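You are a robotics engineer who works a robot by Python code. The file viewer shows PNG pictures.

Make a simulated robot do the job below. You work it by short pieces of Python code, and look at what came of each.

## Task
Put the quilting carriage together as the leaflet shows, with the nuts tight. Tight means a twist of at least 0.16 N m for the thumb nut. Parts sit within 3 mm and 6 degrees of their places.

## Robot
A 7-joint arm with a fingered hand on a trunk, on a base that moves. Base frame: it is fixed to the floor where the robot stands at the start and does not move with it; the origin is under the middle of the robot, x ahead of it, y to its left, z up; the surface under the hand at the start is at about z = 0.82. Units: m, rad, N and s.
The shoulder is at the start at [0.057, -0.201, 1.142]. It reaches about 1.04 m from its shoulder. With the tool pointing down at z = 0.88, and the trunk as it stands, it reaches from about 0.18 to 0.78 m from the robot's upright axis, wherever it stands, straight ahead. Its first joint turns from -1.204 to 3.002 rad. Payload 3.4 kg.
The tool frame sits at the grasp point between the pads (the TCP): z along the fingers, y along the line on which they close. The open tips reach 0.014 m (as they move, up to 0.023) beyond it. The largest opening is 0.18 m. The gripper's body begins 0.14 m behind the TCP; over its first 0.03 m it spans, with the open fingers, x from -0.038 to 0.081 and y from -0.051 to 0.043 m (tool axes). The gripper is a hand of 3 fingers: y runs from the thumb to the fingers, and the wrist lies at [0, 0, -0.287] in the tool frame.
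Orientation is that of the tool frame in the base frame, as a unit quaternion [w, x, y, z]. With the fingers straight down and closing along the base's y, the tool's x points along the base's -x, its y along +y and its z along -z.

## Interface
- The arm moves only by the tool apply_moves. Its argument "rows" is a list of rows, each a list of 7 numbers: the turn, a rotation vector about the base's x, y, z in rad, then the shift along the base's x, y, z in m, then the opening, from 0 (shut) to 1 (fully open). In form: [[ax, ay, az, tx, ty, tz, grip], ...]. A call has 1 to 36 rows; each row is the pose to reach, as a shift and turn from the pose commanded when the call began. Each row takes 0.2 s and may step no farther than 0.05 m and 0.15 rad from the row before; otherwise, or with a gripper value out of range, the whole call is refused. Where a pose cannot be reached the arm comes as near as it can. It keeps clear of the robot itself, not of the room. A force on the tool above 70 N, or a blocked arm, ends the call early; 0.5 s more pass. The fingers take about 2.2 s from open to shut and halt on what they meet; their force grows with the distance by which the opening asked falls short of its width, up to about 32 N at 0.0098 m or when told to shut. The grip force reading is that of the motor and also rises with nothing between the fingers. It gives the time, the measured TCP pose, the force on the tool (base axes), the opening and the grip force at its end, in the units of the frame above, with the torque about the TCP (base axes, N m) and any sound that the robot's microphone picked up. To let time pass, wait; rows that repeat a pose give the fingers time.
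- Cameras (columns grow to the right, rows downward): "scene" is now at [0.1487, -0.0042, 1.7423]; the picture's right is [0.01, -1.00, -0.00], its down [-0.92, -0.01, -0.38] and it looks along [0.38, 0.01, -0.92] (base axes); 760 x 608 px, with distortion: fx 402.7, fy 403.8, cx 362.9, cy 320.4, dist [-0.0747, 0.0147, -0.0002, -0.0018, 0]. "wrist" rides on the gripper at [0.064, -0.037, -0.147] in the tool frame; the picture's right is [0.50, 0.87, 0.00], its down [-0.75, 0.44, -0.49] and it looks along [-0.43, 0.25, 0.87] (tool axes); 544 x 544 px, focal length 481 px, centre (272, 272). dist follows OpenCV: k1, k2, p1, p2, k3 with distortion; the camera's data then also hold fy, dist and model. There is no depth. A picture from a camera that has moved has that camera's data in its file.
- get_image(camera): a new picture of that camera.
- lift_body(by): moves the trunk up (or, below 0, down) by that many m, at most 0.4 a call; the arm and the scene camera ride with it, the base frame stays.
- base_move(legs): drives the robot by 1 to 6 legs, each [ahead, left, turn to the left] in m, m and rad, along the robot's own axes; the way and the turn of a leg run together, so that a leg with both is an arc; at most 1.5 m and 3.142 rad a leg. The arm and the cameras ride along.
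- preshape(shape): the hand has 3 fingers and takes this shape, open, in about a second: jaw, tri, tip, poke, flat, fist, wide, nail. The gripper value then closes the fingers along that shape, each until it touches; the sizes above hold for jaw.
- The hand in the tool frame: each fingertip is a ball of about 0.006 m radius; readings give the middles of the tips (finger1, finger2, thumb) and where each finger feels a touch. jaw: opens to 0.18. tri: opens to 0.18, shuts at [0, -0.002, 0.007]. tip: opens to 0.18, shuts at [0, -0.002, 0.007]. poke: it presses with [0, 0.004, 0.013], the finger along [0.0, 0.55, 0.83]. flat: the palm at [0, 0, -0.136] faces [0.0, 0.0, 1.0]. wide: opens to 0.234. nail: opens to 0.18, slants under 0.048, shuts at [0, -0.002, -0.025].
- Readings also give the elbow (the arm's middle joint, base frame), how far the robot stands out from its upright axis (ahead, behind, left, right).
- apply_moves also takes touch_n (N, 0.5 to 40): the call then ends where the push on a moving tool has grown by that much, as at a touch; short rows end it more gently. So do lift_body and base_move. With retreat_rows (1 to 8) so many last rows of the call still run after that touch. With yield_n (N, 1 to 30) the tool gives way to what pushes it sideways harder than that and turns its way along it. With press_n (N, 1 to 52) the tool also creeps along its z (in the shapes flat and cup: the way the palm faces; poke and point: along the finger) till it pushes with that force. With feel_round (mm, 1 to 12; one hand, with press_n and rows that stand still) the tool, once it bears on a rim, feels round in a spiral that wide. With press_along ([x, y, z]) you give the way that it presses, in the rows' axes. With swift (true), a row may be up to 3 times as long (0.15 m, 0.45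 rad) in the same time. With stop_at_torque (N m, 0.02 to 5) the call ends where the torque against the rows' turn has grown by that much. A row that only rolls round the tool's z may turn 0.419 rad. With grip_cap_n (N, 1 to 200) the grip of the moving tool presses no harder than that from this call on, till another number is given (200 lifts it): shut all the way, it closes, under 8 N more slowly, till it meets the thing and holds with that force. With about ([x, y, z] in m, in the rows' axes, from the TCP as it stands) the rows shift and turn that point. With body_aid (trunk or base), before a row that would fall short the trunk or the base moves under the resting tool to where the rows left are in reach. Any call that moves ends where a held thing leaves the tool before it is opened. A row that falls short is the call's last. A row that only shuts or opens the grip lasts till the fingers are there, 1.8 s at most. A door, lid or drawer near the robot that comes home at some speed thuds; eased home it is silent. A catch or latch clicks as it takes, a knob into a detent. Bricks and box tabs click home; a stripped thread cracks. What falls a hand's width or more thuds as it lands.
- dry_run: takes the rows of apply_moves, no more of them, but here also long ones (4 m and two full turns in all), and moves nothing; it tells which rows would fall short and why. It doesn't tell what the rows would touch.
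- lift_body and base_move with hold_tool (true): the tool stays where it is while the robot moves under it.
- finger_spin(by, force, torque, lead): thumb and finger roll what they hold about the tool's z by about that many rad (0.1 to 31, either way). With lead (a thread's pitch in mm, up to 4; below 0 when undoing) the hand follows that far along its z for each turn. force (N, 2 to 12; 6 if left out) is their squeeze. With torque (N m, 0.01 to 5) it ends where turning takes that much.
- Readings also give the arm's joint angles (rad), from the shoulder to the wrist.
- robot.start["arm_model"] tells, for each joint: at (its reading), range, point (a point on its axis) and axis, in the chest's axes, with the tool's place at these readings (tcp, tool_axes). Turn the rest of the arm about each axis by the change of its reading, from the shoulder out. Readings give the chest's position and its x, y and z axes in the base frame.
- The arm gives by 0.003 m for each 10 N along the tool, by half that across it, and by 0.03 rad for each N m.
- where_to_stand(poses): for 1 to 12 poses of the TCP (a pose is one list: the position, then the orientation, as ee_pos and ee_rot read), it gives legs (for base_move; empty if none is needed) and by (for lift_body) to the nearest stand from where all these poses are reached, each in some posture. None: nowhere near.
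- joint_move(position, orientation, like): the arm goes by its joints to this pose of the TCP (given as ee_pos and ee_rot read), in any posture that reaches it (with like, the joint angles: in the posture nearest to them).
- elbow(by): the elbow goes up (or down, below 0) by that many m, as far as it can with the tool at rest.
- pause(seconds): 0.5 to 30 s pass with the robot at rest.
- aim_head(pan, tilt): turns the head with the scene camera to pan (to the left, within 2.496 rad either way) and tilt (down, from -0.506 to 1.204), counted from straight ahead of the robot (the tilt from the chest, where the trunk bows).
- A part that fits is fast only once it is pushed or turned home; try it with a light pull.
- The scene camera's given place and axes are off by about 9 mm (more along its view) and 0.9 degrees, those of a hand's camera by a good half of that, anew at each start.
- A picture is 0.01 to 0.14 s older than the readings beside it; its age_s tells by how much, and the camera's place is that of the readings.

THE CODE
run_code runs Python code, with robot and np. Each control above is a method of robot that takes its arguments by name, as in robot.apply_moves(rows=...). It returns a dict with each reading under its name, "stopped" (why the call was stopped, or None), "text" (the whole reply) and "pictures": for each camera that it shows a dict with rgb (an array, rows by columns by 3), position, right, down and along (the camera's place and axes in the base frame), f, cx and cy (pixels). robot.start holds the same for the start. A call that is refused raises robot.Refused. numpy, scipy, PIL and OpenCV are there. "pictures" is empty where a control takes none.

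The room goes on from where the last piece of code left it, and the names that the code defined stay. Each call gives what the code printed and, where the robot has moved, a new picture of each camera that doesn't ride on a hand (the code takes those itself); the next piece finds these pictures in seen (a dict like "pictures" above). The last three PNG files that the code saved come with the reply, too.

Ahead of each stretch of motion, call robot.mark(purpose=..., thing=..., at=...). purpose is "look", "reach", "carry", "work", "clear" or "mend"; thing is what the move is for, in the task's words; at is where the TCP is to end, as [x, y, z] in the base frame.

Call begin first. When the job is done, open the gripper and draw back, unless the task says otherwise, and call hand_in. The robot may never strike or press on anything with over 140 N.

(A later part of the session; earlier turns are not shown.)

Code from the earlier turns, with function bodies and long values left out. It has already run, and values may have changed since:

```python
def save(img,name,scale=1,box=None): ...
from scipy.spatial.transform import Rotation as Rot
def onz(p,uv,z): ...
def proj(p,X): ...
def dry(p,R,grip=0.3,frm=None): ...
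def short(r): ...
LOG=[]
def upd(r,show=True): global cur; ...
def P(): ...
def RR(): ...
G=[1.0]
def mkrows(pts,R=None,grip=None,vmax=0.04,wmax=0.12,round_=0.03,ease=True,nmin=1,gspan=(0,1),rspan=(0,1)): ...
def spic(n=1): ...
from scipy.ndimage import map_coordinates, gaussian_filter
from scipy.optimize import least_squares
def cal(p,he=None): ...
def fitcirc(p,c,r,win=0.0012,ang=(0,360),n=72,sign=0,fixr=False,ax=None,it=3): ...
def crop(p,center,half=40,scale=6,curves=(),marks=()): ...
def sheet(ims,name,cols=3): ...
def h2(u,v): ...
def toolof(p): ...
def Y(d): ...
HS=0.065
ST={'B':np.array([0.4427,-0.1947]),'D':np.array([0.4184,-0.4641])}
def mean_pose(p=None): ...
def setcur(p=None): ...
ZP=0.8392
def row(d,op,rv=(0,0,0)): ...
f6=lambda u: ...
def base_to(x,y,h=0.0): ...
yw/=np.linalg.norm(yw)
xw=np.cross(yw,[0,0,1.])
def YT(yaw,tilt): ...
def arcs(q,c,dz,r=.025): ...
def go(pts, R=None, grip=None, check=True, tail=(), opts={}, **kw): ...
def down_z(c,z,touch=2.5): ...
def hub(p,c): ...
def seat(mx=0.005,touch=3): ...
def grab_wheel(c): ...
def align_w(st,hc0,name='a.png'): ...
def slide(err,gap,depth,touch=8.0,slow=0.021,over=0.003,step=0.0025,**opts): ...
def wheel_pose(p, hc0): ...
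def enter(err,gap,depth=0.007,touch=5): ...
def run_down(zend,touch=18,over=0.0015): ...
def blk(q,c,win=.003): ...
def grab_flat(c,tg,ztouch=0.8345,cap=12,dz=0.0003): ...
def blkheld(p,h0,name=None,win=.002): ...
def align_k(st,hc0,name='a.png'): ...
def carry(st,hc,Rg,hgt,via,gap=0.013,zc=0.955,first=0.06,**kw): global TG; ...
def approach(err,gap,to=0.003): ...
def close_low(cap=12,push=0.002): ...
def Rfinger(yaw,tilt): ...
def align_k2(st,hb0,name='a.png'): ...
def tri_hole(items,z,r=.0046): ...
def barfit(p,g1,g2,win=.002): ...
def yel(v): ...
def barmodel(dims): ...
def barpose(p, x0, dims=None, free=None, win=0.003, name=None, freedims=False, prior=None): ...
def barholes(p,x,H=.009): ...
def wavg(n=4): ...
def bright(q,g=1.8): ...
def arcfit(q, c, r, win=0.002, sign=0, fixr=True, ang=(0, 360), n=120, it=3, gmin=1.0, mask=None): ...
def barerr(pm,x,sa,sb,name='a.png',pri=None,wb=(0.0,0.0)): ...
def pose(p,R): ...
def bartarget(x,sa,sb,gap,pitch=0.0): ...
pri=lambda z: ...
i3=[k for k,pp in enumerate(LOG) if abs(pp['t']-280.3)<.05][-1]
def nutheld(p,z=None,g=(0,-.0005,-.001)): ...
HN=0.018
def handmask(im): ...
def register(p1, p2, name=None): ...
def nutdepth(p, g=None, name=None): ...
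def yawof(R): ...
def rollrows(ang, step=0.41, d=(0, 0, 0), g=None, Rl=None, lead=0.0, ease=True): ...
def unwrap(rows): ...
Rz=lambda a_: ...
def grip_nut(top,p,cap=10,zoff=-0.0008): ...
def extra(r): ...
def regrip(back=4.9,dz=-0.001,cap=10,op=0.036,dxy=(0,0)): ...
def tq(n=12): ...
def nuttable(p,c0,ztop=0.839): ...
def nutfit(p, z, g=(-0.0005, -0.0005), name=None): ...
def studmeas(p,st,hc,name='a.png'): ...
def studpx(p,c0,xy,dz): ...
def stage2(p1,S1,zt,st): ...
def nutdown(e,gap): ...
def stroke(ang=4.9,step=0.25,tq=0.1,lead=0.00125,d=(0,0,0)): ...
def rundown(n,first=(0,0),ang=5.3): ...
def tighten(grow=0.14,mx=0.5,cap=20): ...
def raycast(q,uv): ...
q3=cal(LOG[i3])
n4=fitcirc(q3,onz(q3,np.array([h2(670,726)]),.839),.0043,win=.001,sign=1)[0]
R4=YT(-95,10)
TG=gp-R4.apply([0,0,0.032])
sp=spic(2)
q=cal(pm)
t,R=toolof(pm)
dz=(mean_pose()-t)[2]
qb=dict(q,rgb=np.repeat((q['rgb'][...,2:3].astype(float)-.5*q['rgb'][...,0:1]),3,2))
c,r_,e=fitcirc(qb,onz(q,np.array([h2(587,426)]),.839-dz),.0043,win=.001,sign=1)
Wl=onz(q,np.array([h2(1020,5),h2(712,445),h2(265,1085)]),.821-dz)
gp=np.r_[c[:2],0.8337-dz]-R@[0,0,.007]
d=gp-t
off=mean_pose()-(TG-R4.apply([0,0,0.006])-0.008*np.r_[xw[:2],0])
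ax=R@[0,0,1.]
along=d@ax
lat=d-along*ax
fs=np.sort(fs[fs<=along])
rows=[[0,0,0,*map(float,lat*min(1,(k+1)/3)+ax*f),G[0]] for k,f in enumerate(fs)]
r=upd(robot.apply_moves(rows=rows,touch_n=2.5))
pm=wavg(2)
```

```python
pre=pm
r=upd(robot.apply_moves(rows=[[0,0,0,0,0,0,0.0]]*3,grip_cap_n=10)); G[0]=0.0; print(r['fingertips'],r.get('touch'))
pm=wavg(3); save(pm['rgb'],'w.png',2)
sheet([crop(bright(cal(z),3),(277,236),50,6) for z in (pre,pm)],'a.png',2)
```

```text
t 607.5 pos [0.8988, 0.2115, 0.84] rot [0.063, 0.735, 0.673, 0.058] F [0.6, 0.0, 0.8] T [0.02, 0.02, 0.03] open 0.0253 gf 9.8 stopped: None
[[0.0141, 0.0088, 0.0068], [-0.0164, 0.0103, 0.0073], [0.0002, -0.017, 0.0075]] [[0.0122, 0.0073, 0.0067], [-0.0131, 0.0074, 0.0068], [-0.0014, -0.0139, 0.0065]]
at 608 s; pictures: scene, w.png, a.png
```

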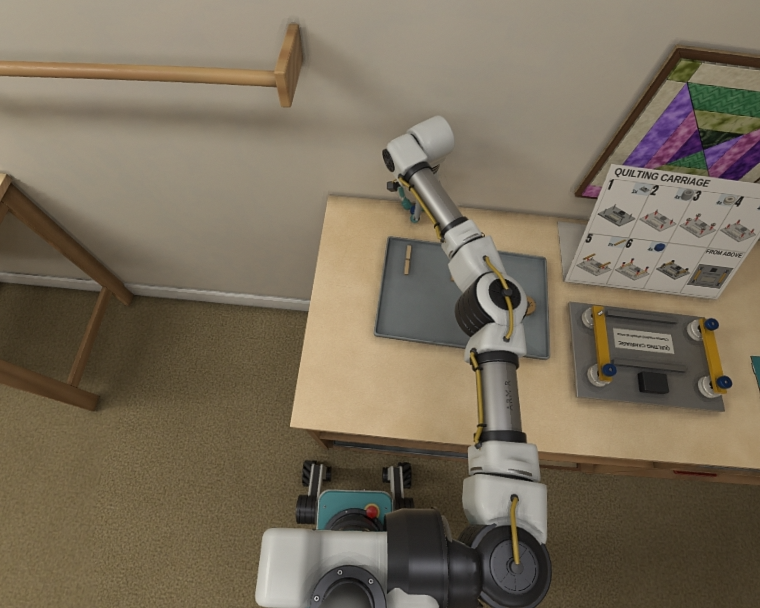

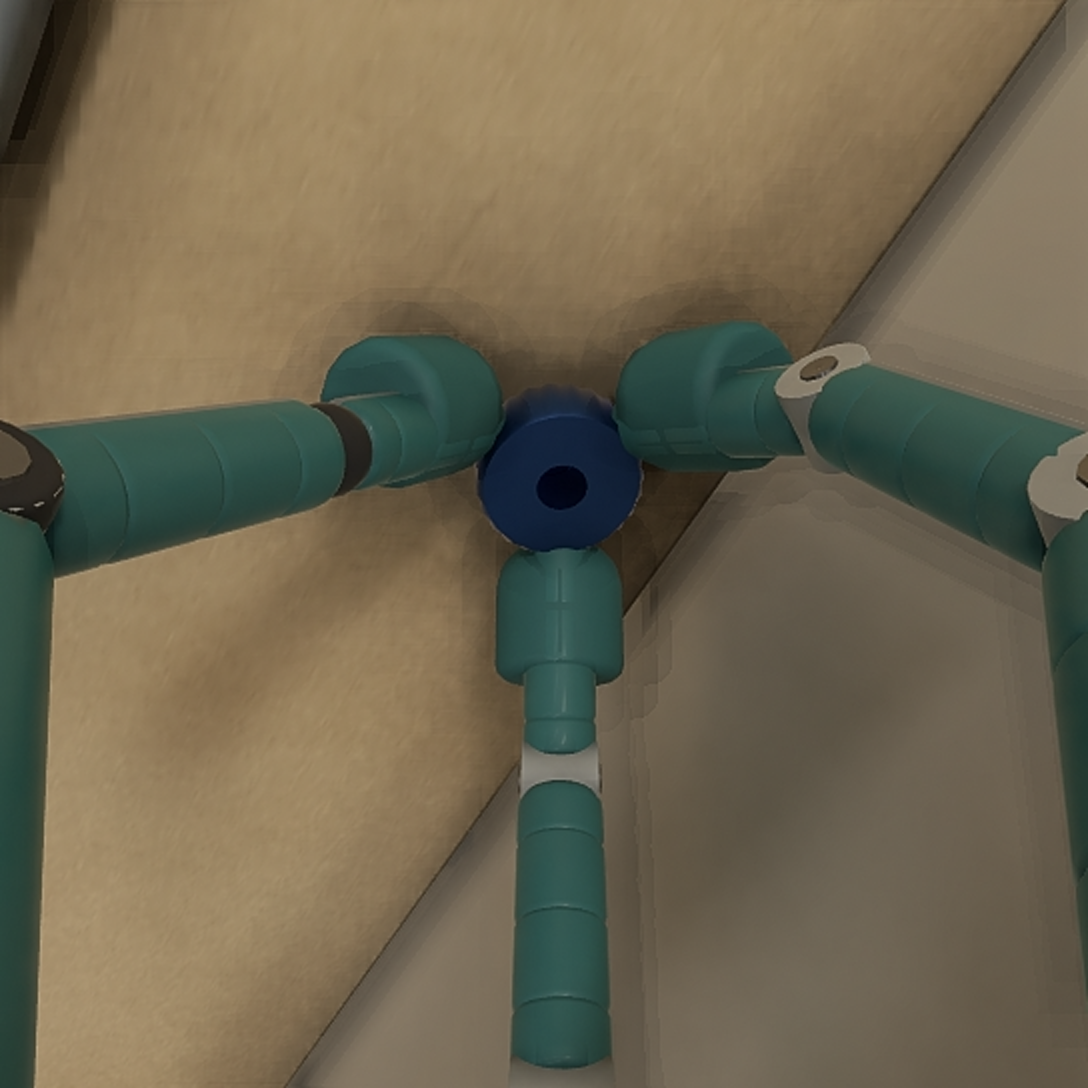

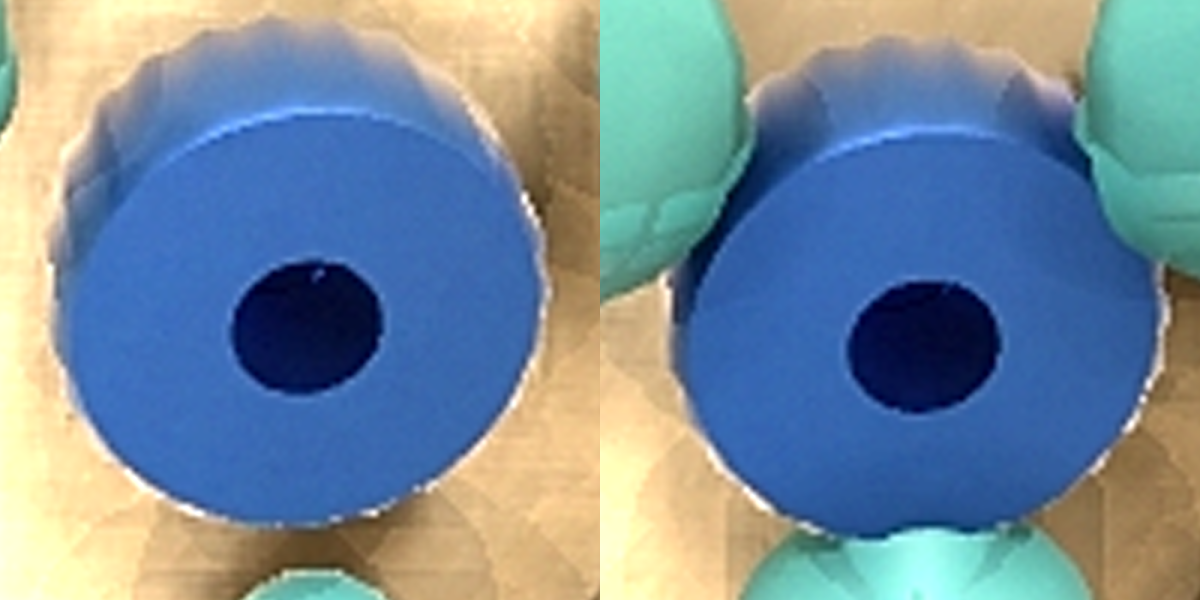

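```python
t,R=toolof(pm); dz=(mean_pose()-t)[2]; Rm=Rot.from_matrix([R,pm['tR']]).mean()
def nutpose(p,x0,free=True):
    # x: top centre (tool frame) and the nut's downward axis as (ax,ay); edges: hole rim and top-face rim
    q=cal(p); t,R=toolof(p); x=np.array(x0,float); sig=q['rgb'][...,2].astype(float)-.5*q['rgb'][...,0]
    def frame(x):
        n=np.array([x[3],x[4],np.sqrt(1-x[3]**2-x[4]**2)]); e1=np.cross([0,1,0],n); e1/=np.linalg.norm(e1); return e1,np.cross(n,e1),n
    def pts(x,a_,r_):
        e1,e2,n=frame(x); return t+(x[:3]+r_[...,None]*(np.cos(a_)[...,None]*e1+np.sin(a_)[...,None]*e2))@R.T
    ah=np.linspace(0,2*np.pi,72,endpoint=False); win=.0015
    for it in range(4):
        ds=np.linspace(-win-.0006,win+.0006,61); X=pts(x,ah[:,None]+0*ds,.0043+ds+0*ah[:,None]); uv=proj(q,X.reshape(-1,3))
        v=map_coordinates(sig,[uv[:,1],uv[:,0]],order=1).reshape(72,-1); g=np.gradient(gaussian_filter(v,(0,2)),axis=1)*(abs(ds)<=win); j=g.argmax(1); U=uv.reshape(72,-1,2)[np.arange(72),j]
        nn=proj(q,pts(x,ah,np.full(72,.0046)))-proj(q,pts(x,ah,np.full(72,.0040))); nn/=np.linalg.norm(nn,axis=1)[:,None]
        f=lambda z:np.r_[((proj(q,pts(z[:5],ah,np.full(72,z[5])))-U)*nn).sum(1),(z[2]-x0[2])*1e4,(z[3:5]-np.array(x0[3:5]))*(1 if free else 1e3)]
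        s=least_squares(f,np.r_[x,.0043],loss='cauchy',f_scale=.3,x_scale=[1e-3,1e-3,1e-3,.02,.02,1e-3]); x=s.x[:5]; win=max(win*.6,.0005)
    print('top',x[:3]*1e3,'axis deg',np.degrees(x[3:5]),'r',round(s.x[5]*1e3,2),'res',round(float(np.median(abs(s.fun))),2)); return x
nax=Rm.inv().apply([0,0,-1.]); c=onz(cal(pm),np.array([h2(561,487)]),.839-dz); x0=np.r_[R.T@(c-t),nax[:2]]; print(x0)
xn=nutpose(pm,x0,False); xf=nutpose(pm,x0); nutpose(pre,np.r_[toolof(pre)[1].T@(onz(cal(pre),np.array([h2(556,481)]),.839-dz)-toolof(pre)[0]),nax[:2]]); pg=pm
setcur(); p0=P()
for yaw in (-60,-20,20,45):
    Rg=Rz(np.radians(yaw+95))*Rm; tg=np.r_[ST['A'],ZP+HS+0.019+HN]-Rg.apply(xn[:3])
    rows=mkrows([p0-Rm.apply([0,0,0.05])-0.01*np.r_[xw[:2],0],(0.74,0.12,0.925),(0.60,-0.13,0.955),np.r_[tg[:2],0.958],tg],Rg,None,round_=0.04,vmax=0.047,wmax=0.14,rspan=(0.25,0.9))
    print(yaw,len(rows),short(robot.dry_run(rows=rows)))
```

```text
[-0.0005  0.0011  0.001  -0.0002 -0.1704]
top [-0.5328  1.2415  0.9789] axis deg [-0.0091 -9.7611] r 4.35 res 0.13
top [-0.5356  1.2452  0.9789] axis deg [ 0.2747 -8.5608] r 4.33 res 0.12
top [ 0.0549 -0.2093  0.874 ] axis deg [-1.2972 -9.5396] r 4.29 res 0.08
-60 15 every row is in reach
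-20 17 every row is in reach
20 24 every row is in reach
45 29 every row is in reach
at 608 s; pictures: scene
```

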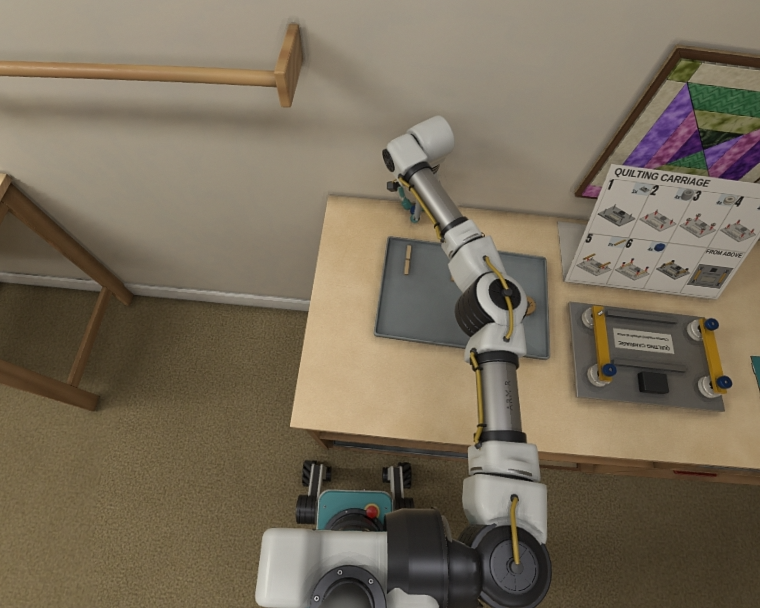

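```python
robot.mark(purpose='carry',thing='blue thumb nut',at=[float(ST['A'][0]),float(ST['A'][1]),0.911])
Rg=Rz(np.radians(75))*Rm; nA=np.array([0,np.sin(np.radians(-9.3)),np.cos(np.radians(9.3))])
TG=np.r_[ST['A'],ZP+HS+0.019+HN]-Rg.apply(xn[:3])
r=go([p0-Rm.apply([0,0,0.05])-0.01*np.r_[xw[:2],0],(0.74,0.12,0.925),(0.60,-0.13,0.955),np.r_[TG[:2],0.958],TG],Rg,None,round_=0.04,vmax=0.045,wmax=0.14,rspan=(0.25,0.9),tail=(0.005,0.003))
print(r['joint angles'],r['fingertips'],r.get('touch'))
pm=wavg(); save(pm['rgb'],'w.png',2); xf=nutpose(pm,xn); t,R=toolof(pm)
sheet([crop(bright(cal(z),2.6),(277,236),50,6) for z in (pg,pm)],'b.png',2)
nd=R@np.r_[xf[3:5],np.sqrt(1-xf[3]**2-xf[4]**2)]; print('nut axis in base',np.degrees(nd[:2]))
ch,c0,nb,dz=studmeas(pm,'A',xf[:3]+HN*(R.T@nd)-[0,0,HN])
```

```text
t 612.4 pos [0.5784, -0.2093, 0.9426] rot [0.013, 0.176, 0.981, 0.083] F [-0.3, 0.1, -0.6] T [-0.03, 0.0, -0.02] open 0.0253 gf 9.8 stopped: None
   off target mm [-2.5238 -0.6761  0.6468]
[1.524, 1.356, -1.023, 1.567, 1.672, -1.84, -0.981] [[0.0141, 0.0088, 0.0068], [-0.0164, 0.0103, 0.0073], [0.0005, -0.0169, 0.0066]] [[0.0109, 0.0069, 0.0069], [-0.0138, 0.0077, 0.0068], [-0.0015, -0.014, 0.007]]
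top [-0.6705  1.1744  0.9789] axis deg [-0.4216 -8.3058] r 4.32 res 0.06
nut axis in base [0.6299 1.2745]
bar hole [ 0.5831 -0.2074  0.8865] 0.25 map [ 0.5826 -0.2074  0.8865] nut bottom [ 0.5811 -0.2077  0.9225]
at 612 s; pictures: scene, w.png, b.png, a.png
```

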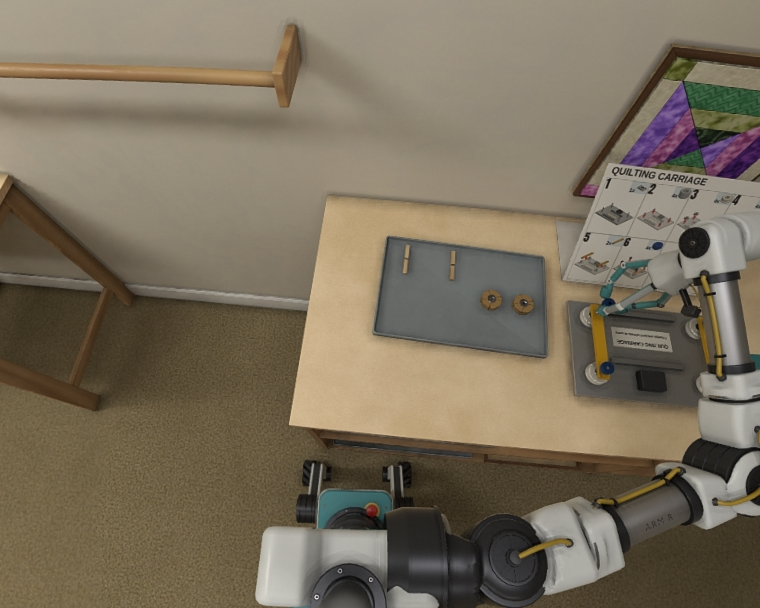

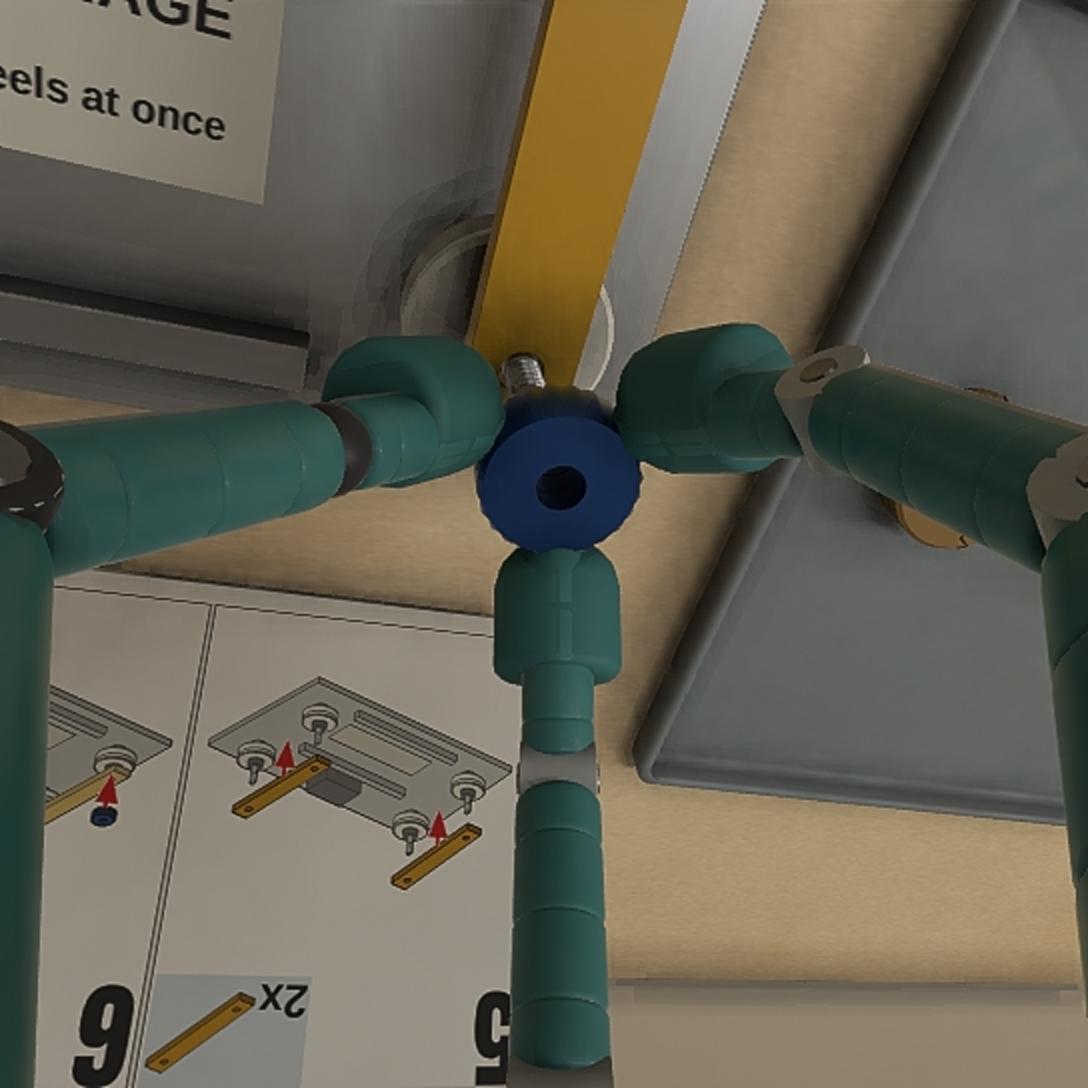

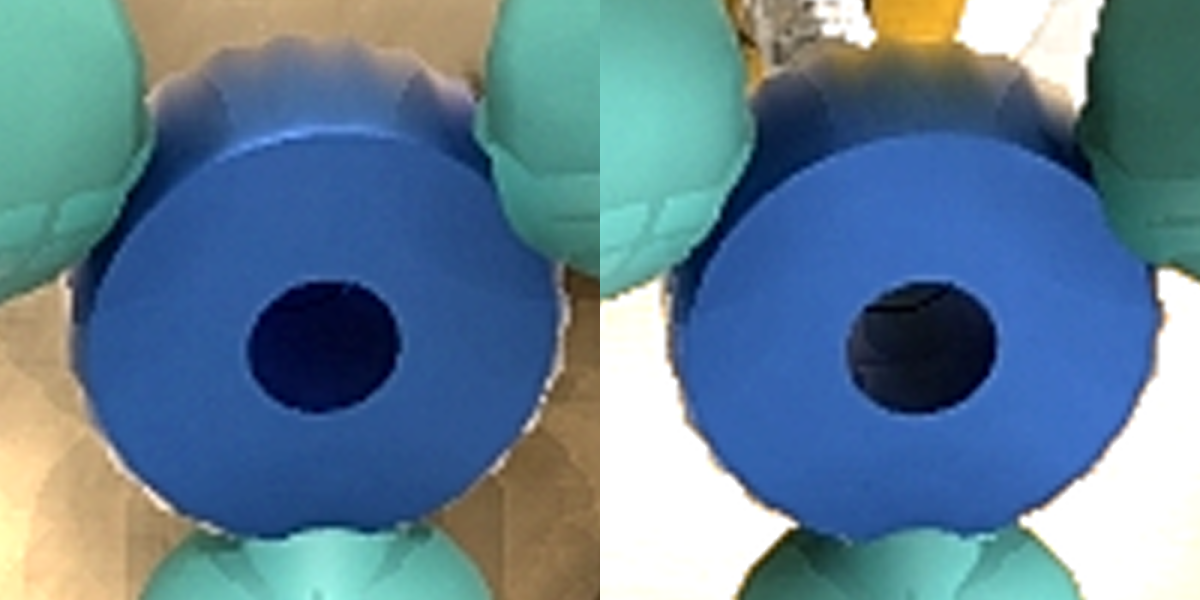

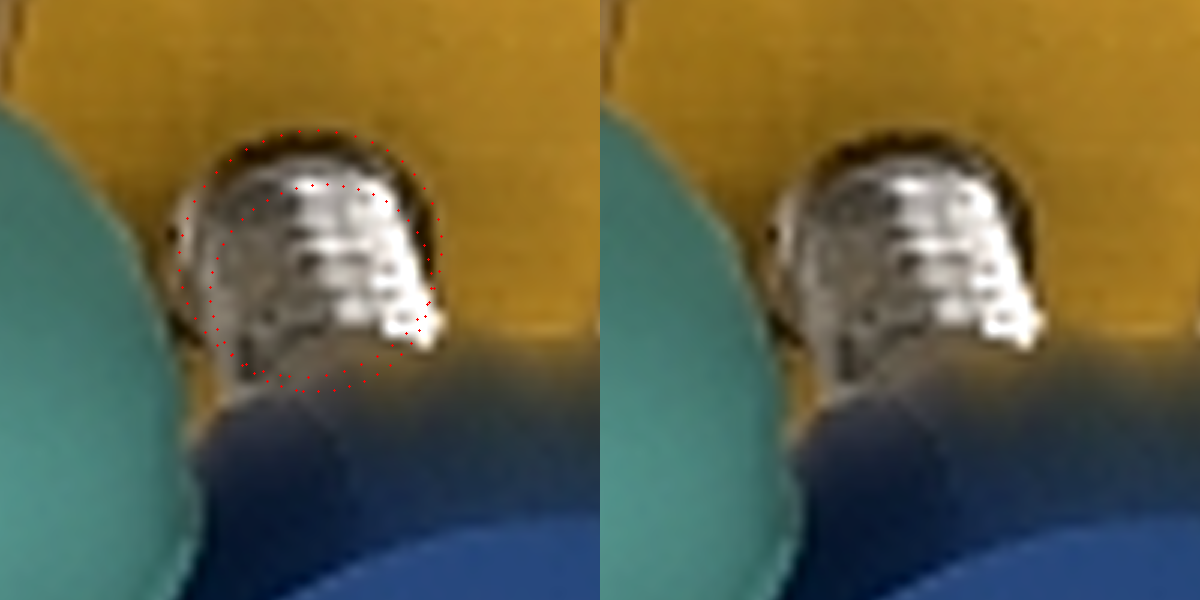

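```python
def nbot(p):
    t,R=toolof(p); x=nutpose(p,np.r_[xf[:3],nA[:2]],False); return t+R@(x[:3]+HN*nA),R@(x[:3]+HN*nA)
def stage2t(p1,S1,st):
    pm=wavg(); d=register(p1,pm,'b.png'); nb,o=nbot(pm); err=(S1+d-nb)[:2]; gap=nb[2]-(S1+d)[2]; em=ST[st]-(mean_pose()+o)[:2]
    print('err',err*1e3,'gap',gap*1e3,'map',em*1e3); return pm,S1+d,err,em,gap
S1=studpx(pm,c0,(302,256),dz); p1=pm; nb,_=nbot(pm); print(S1,c0,nb)
err=(S1-nb)[:2]; gap=nb[2]-S1[2]; print(err,gap)
r=approach(err,gap,to=0.0035)
p2,S2,err,em,gap=stage2t(p1,S1,'A')
```

```text
top [-0.6699  1.1755  0.9789] axis deg [-0.0001 -9.2589] r 4.34 res 0.1
[ 0.5832 -0.2077  0.9035] [ 0.5826 -0.2074  0.8865] [ 0.5808 -0.208   0.9225]
[0.0024 0.0003] 0.01897442730249388
t 613.7 pos [0.5801, -0.2094, 0.9251] rot [0.012, 0.172, 0.981, 0.085] F [0.6, -0.5, 0.3] T [-0.01, 0.03, -0.02] open 0.0253 gf 10.5 stopped: None
register d mm [-0.7827  0.0712 -0.0075] n [198  99 816] res 0.04 sd [0.0198 0.0122 0.0433]
top [-0.6745  1.1768  0.9789] axis deg [-0.0001 -9.2589] r 4.34 res 0.1
err [0.3721 0.1523] gap 3.7191673323613283 map [0.3149 0.4534]
at 614 s; pictures: scene, b.png
```

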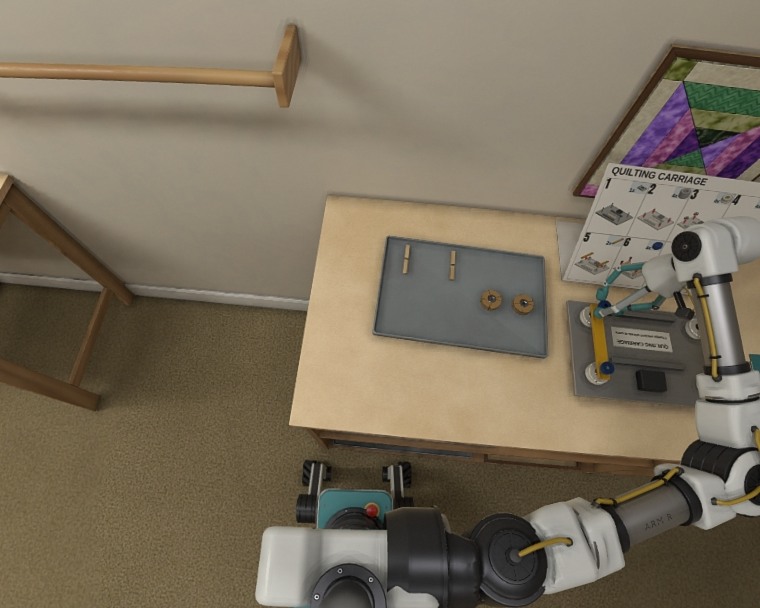

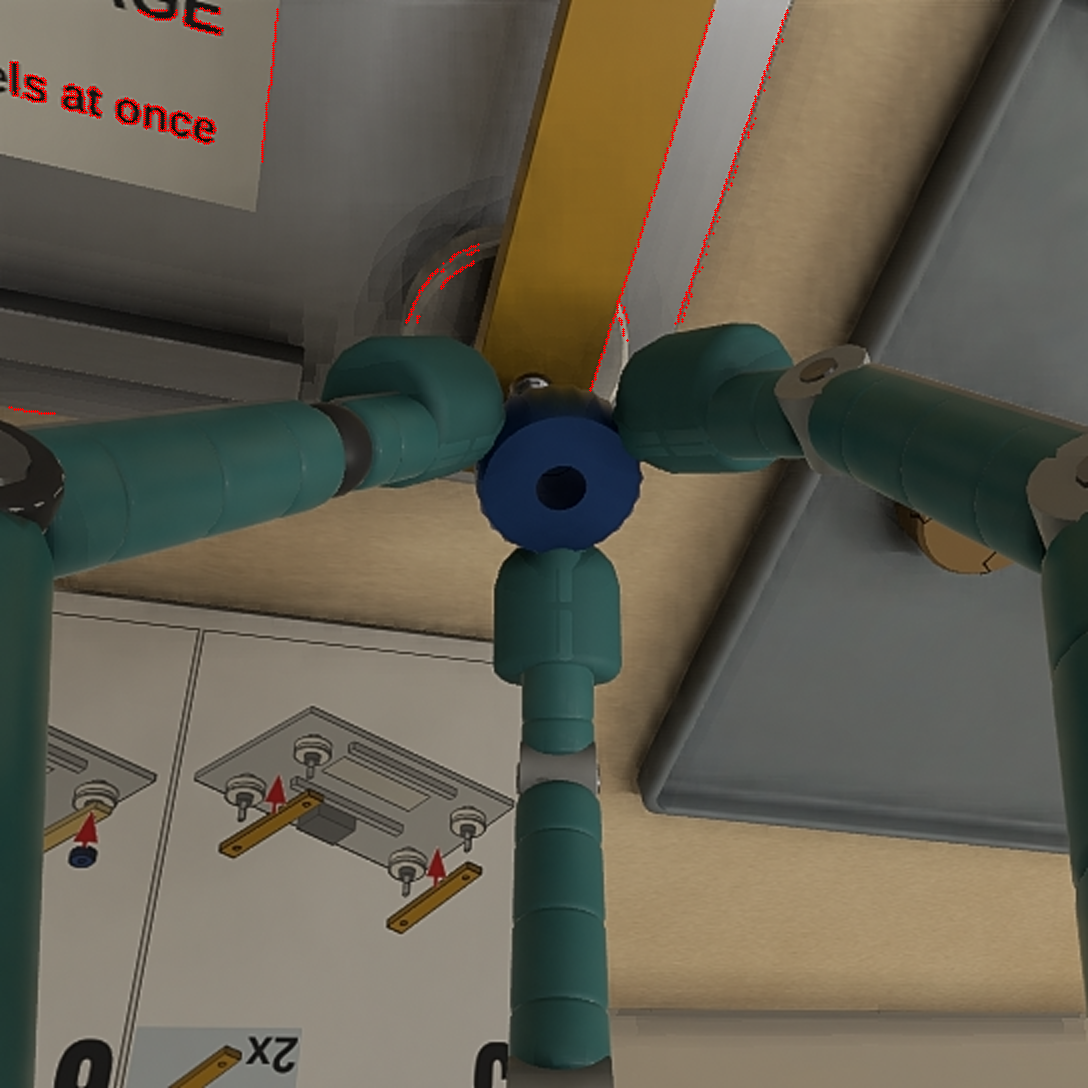

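```python
r=nutdown(0.75*err+0.25*em,gap)
p3,S3,err,em,gap=stage2t(p2,S2,'A'); top,dep=nutdepth(p3,g=h2(561,487)); print(r['joint angles'])
```

```text
t 615.6 pos [0.5819, -0.2085, 0.9217] rot [0.012, 0.172, 0.981, 0.085] F [-0.7, -0.5, 0.1] T [0.0, -0.01, 0.01] open 0.025 gf 10.7 stopped: stopped in row 7: the force on the tool changed by as much as was asked; the commanded pose now lies on the row's line, as far along as the tool got
[[0.0151, 0.0076, 0.007], [-0.016, 0.009, 0.0068], [0.0008, -0.0176, 0.0066]] [[0.0114, 0.0058, 0.007], [-0.0125, 0.0067, 0.0054], [0.0011, -0.0138, 0.0074]] ["joints allow a turn about the tool's z of: [4.014, -1.92]", "stopped in row 7: the force on the tool changed by as much as was asked; the commanded pose now lies on the row's line, as far along as the tool got"]
register d mm [0.1993 0.9455 0.6358] n [201  94 836] res 0.04 sd [0.0197 0.0124 0.0429]
top [-0.357   0.6027  0.9789] axis deg [-0.0001 -9.2586] r 4.36 res 0.14
err [-0.0387  0.8642] gap -1.066901946997767 map [-0.6526  0.1031]
tip below nut top mm -0.47 nut top (tool mm) [-8.3623  5.769  19.3273] xy [ 0.5929 -0.2027] r-check 15.61
[1.485, 1.36, -1.031, 1.571, 1.667, -1.796, -0.998]
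at 616 s; pictures: scene, b.png
```

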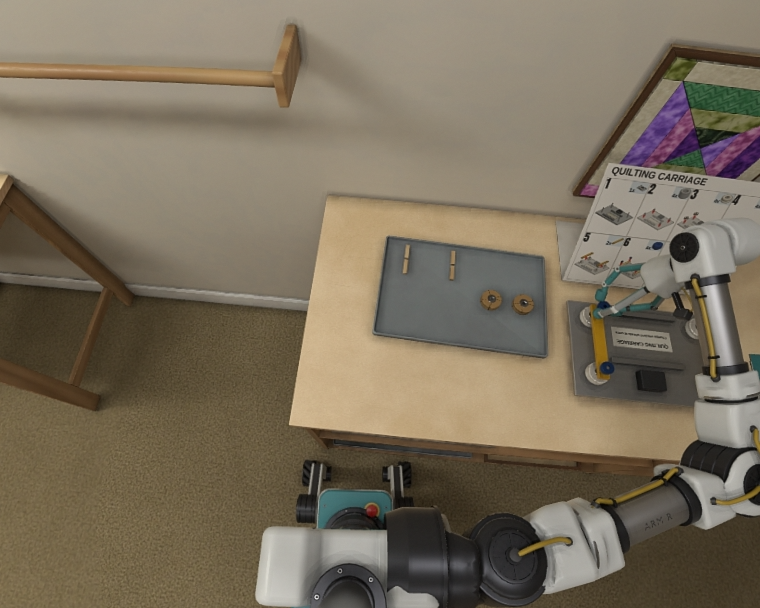

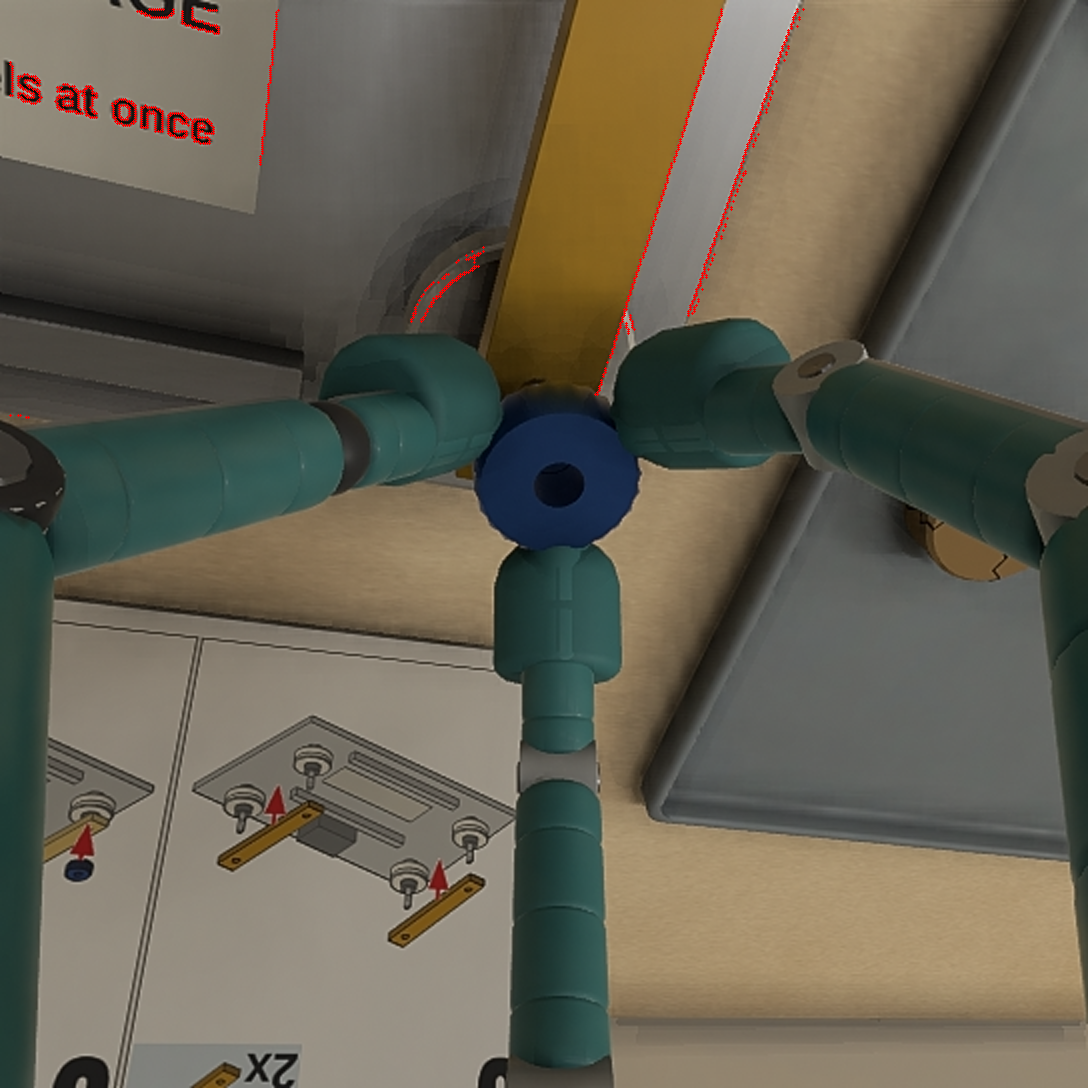

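```python
xq=nutpose(p3,xf)
zs=[0.0003,0.0013,0.0025,0.004,0.0055,0.007,0.0085,0.010,0.0115,0.013,0.0145]
if abs(np.degrees(xq[4]-xf[4]))<3 and abs(np.degrees(xq[3]-xf[3]))<3:
    r=upd(robot.apply_moves(rows=[[0,0,0,-0.0003,-0.0004,-z,0.0] for z in zs],touch_n=5)); print(r['fingertips'],r.get('touch'),extra(r))
    p4,S4,err,em,gap=stage2t(p3,S3,'A'); xq=nutpose(p4,xf)
```

```text
top [-0.3568  0.5966  0.9789] axis deg [-0.7013 -7.29  ] r 4.33 res 0.08
t 618.4 pos [0.5801, -0.2074, 0.9108] rot [0.012, 0.171, 0.982, 0.084] F [-0.7, -0.9, 2.2] T [-0.07, 0.02, -0.02] open 0.0254 gf 9.7 stopped: stopped in row 11: the force on the tool changed by as much as was asked; the commanded pose now lies on the row's line, as far along as the tool got
[[0.0145, 0.0091, 0.0069], [-0.016, 0.009, 0.0068], [0.0008, -0.0176, 0.0066]] [[0.0103, 0.0075, 0.0075], [-0.0149, 0.0066, 0.0056], [-0.0006, -0.0142, 0.0068]] ["joints allow a turn about the tool's z of: [4.014, -1.92]", "stopped in row 11: the force on the tool changed by as much as was asked; the commanded pose now lies on the row's line, as far along as the tool got"]
register d mm [-0.013  -1.1726  0.145 ] n [152  82 803] res 0.04 sd [0.0183 0.012  0.0401]
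top [-0.6503  0.9016  0.9789] axis deg [-0.0002 -9.2593] r 4.34 res 0.1
err [0.3085 0.2057] gap -11.399527977303592 map [ 0.2512 -0.2432]
top [-0.6452  0.899   0.9789] axis deg [-1.3906 -9.4543] r 4.32 res 0.14
at 618 s; pictures: scene, b.png
```

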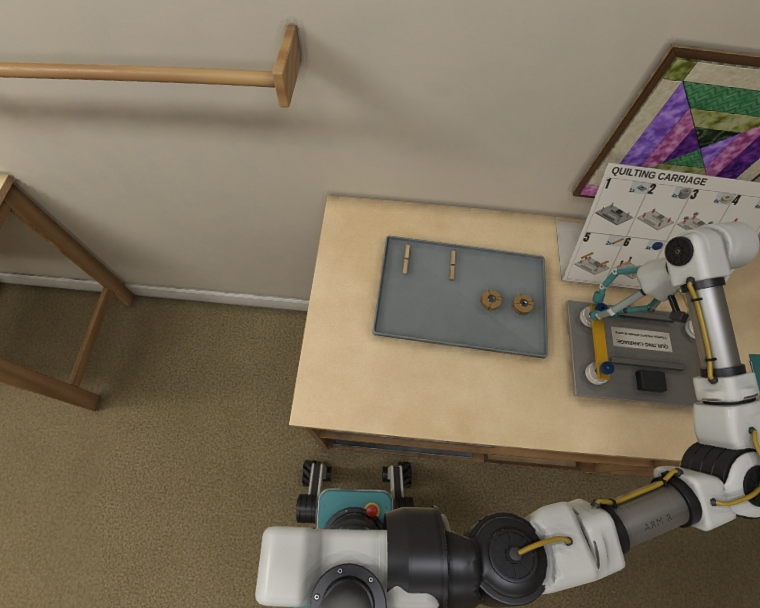

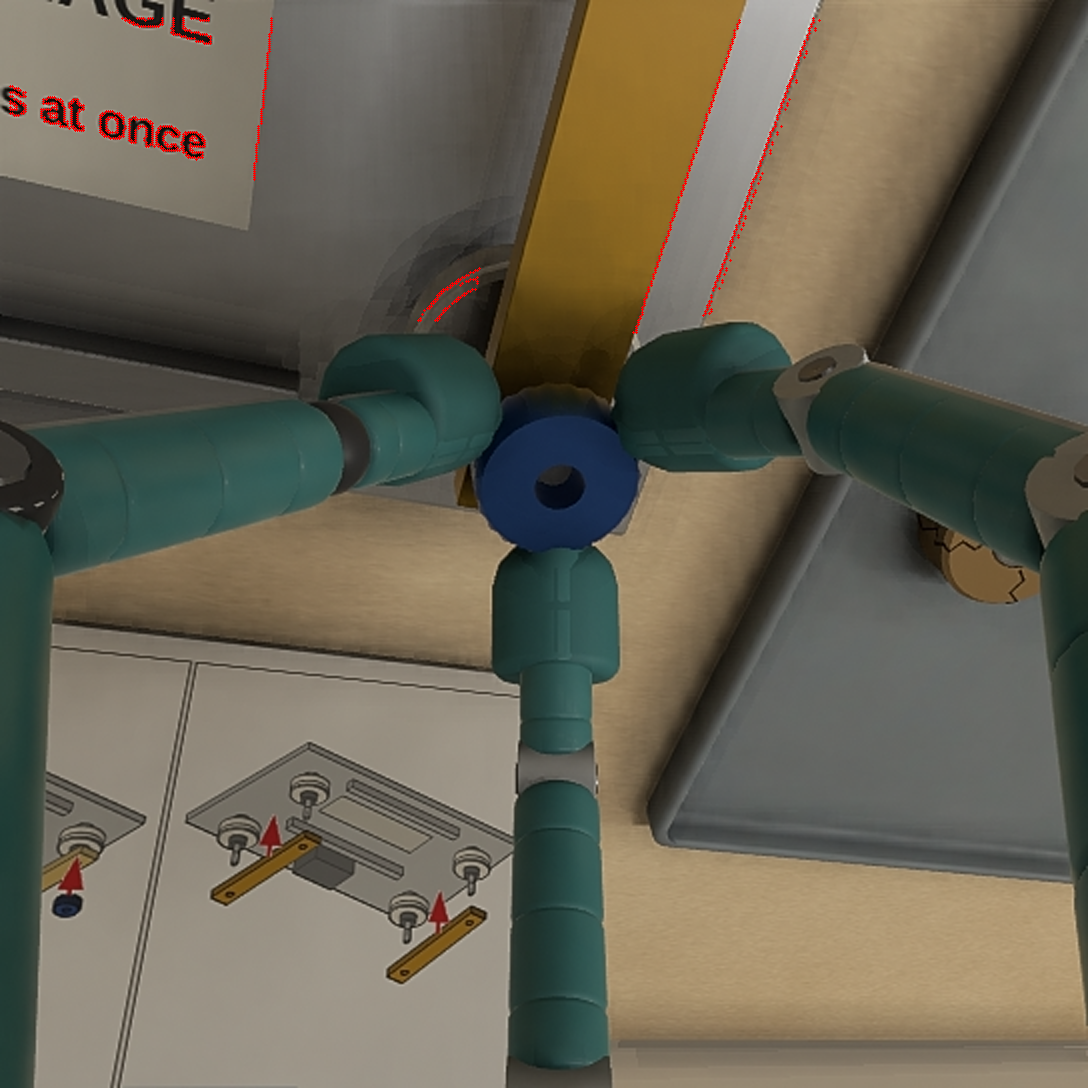

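```python
robot.mark(purpose='work',thing='blue thumb nut',at=[float(ST['A'][0]),float(ST['A'][1]),0.9055])
t,R=toolof(p4); setcur(p4); R0=RR(); Rl=Y(yawof(R0))*R0.inv(); d=R@xq[:3]+[0,0,0.0003]; print(d,np.degrees(Rl.as_rotvec()))
g=0.038/0.18
rows=[[0,0,0,0,0,0,g]]+[[float(x) for x in np.r_[(Rz(a_)*Rot.from_rotvec(Rl.as_rotvec()*f)).as_rotvec(),d*f,g]] for a_,f in ((0.06,0.3),(0.18,0.65),(0.30,1.0))]
rows=unwrap(rows+rollrows(-1.28,d=d,Rl=Rz(0.30)*Rl,g=g))
dr=robot.dry_run(rows=rows); print(short(dr)); assert 'every row' in dr['text']
r=upd(robot.apply_moves(rows=rows)); G[0]=g; print(r['joint angles'],r.get('touch'),extra(r))
pm=wavg(2); top,dep=nutdepth(pm); save(pm['rgb'],'w.png',2)
```

```text
[ 0.001   0.0008 -0.0005] [-9.2051  3.0019  0.0248]
every row is in reach
t 622.3 pos [0.5803, -0.209, 0.91] rot [-0.001, -0.576, 0.817, 0.004] F [0.2, -0.3, -0.2] T [0.04, -0.01, -0.02] open 0.0391 gf 0.0 stopped: None
[1.475, 1.319, -1.061, 1.646, 1.529, -1.85, -2.496] None ["joints allow a turn about the tool's z of: [5.411, -0.349]"]
tip below nut top mm 6.29 nut top (tool mm) [-0.2472 -0.2389 -0.399 ] xy [ 0.5819 -0.207 ] r-check 13.8
at 622 s; pictures: scene, w.png
```

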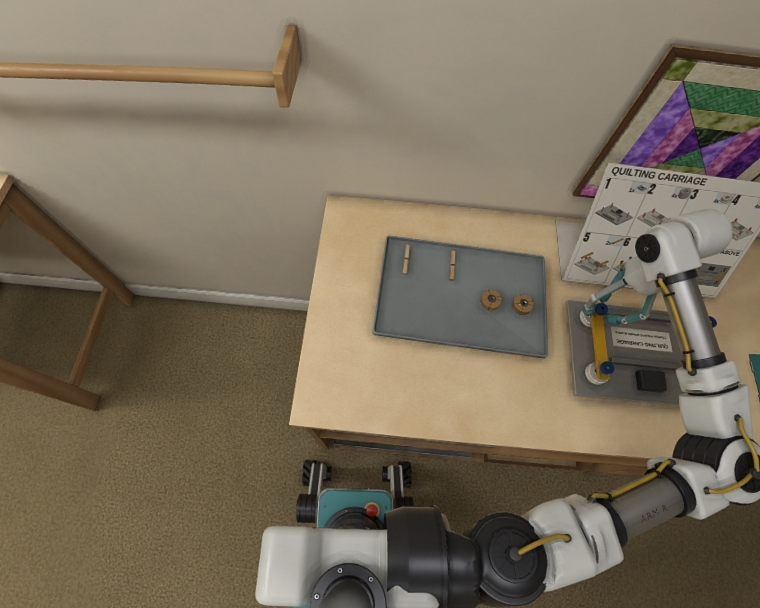

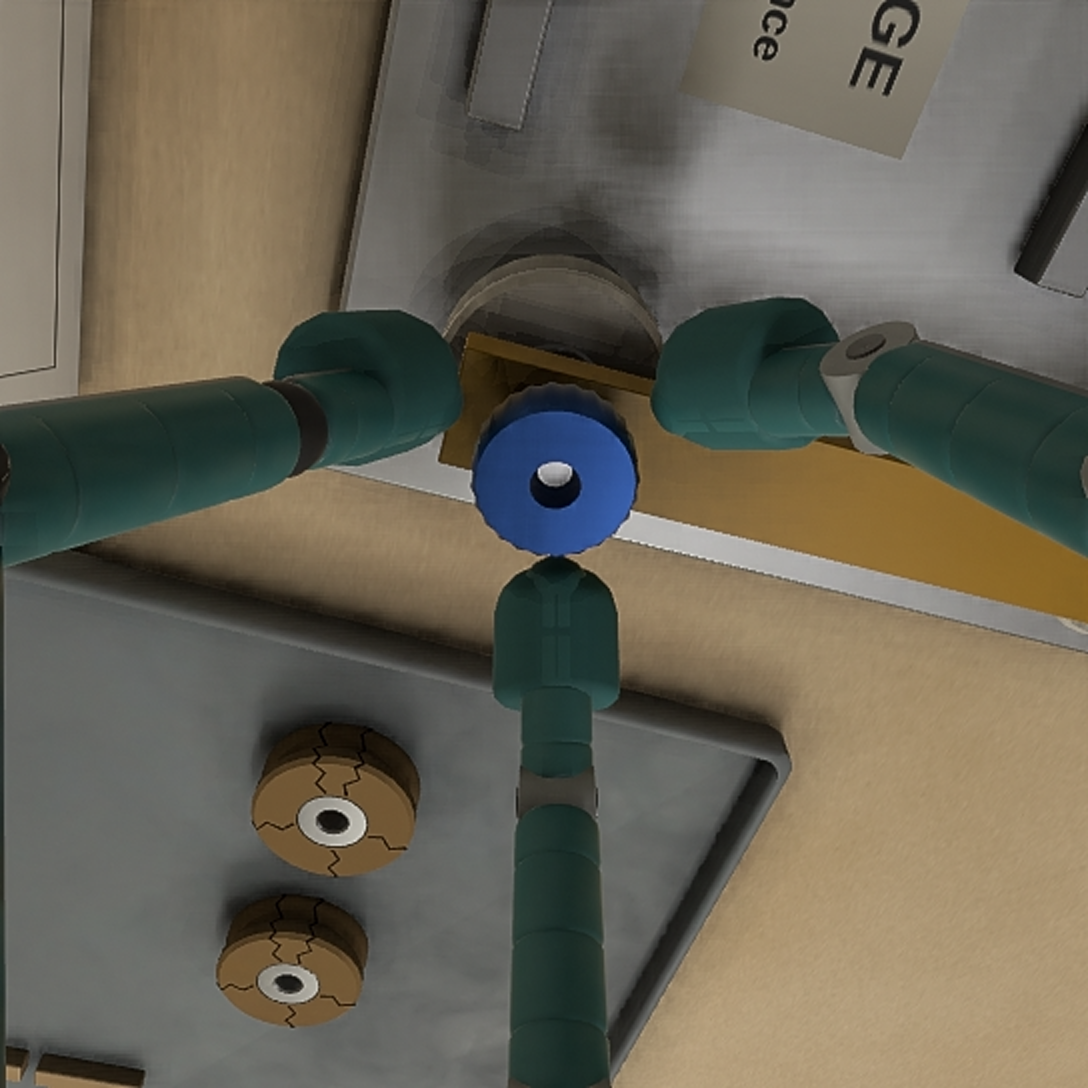

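```python
r=grip_nut(top,pm,zoff=0.0)
if r['grip_force']>3:
    r=stroke(5.1,step=0.35,tq=0.1,d=(0,0,-0.0004))
pm=wavg(2); top,dep=nutdepth(pm); save(pm['rgb'],'w.png',2)
```

```text
t 623.6 pos [0.5802, -0.2092, 0.9098] rot [-0.001, -0.576, 0.817, 0.005] F [-0.8, -0.5, 0.0] T [0.01, -0.02, -0.02] open 0.0261 gf 6.7 stopped: None
[[0.0155, 0.0075, 0.0072], [-0.0156, 0.0086, 0.0072], [0.0, -0.0177, 0.0062]] [[0.0112, 0.0055, 0.0074], [-0.0134, 0.0071, 0.0071], [-0.0006, -0.0133, 0.0067]]
t 627.4 pos [0.5825, -0.2109, 0.9092] rot [0.0, 0.936, -0.353, -0.003] F [3.4, -0.2, -0.1] T [0.0, 0.0, 0.01] open 0.0266 gf 9.3 stopped: None
[1.457, 1.316, -1.037, 1.648, 1.522, -1.857, 2.595] [[0.0143, 0.0075, 0.0066], [-0.0156, 0.0086, 0.0072], [0.0, -0.0188, 0.0054]] [[0.0098, 0.0062, 0.0066], [-0.013, 0.0065, 0.0072], [-0.0015, -0.0153, 0.0058]] ["joints allow a turn about the tool's z of: [0.349, -5.585]"]
tip below nut top mm 5.35 nut top (tool mm) [-0.8875 -1.147  -0.1226] xy [ 0.5796 -0.2075] r-check 14.1
at 627 s; pictures: scene, w.png
```

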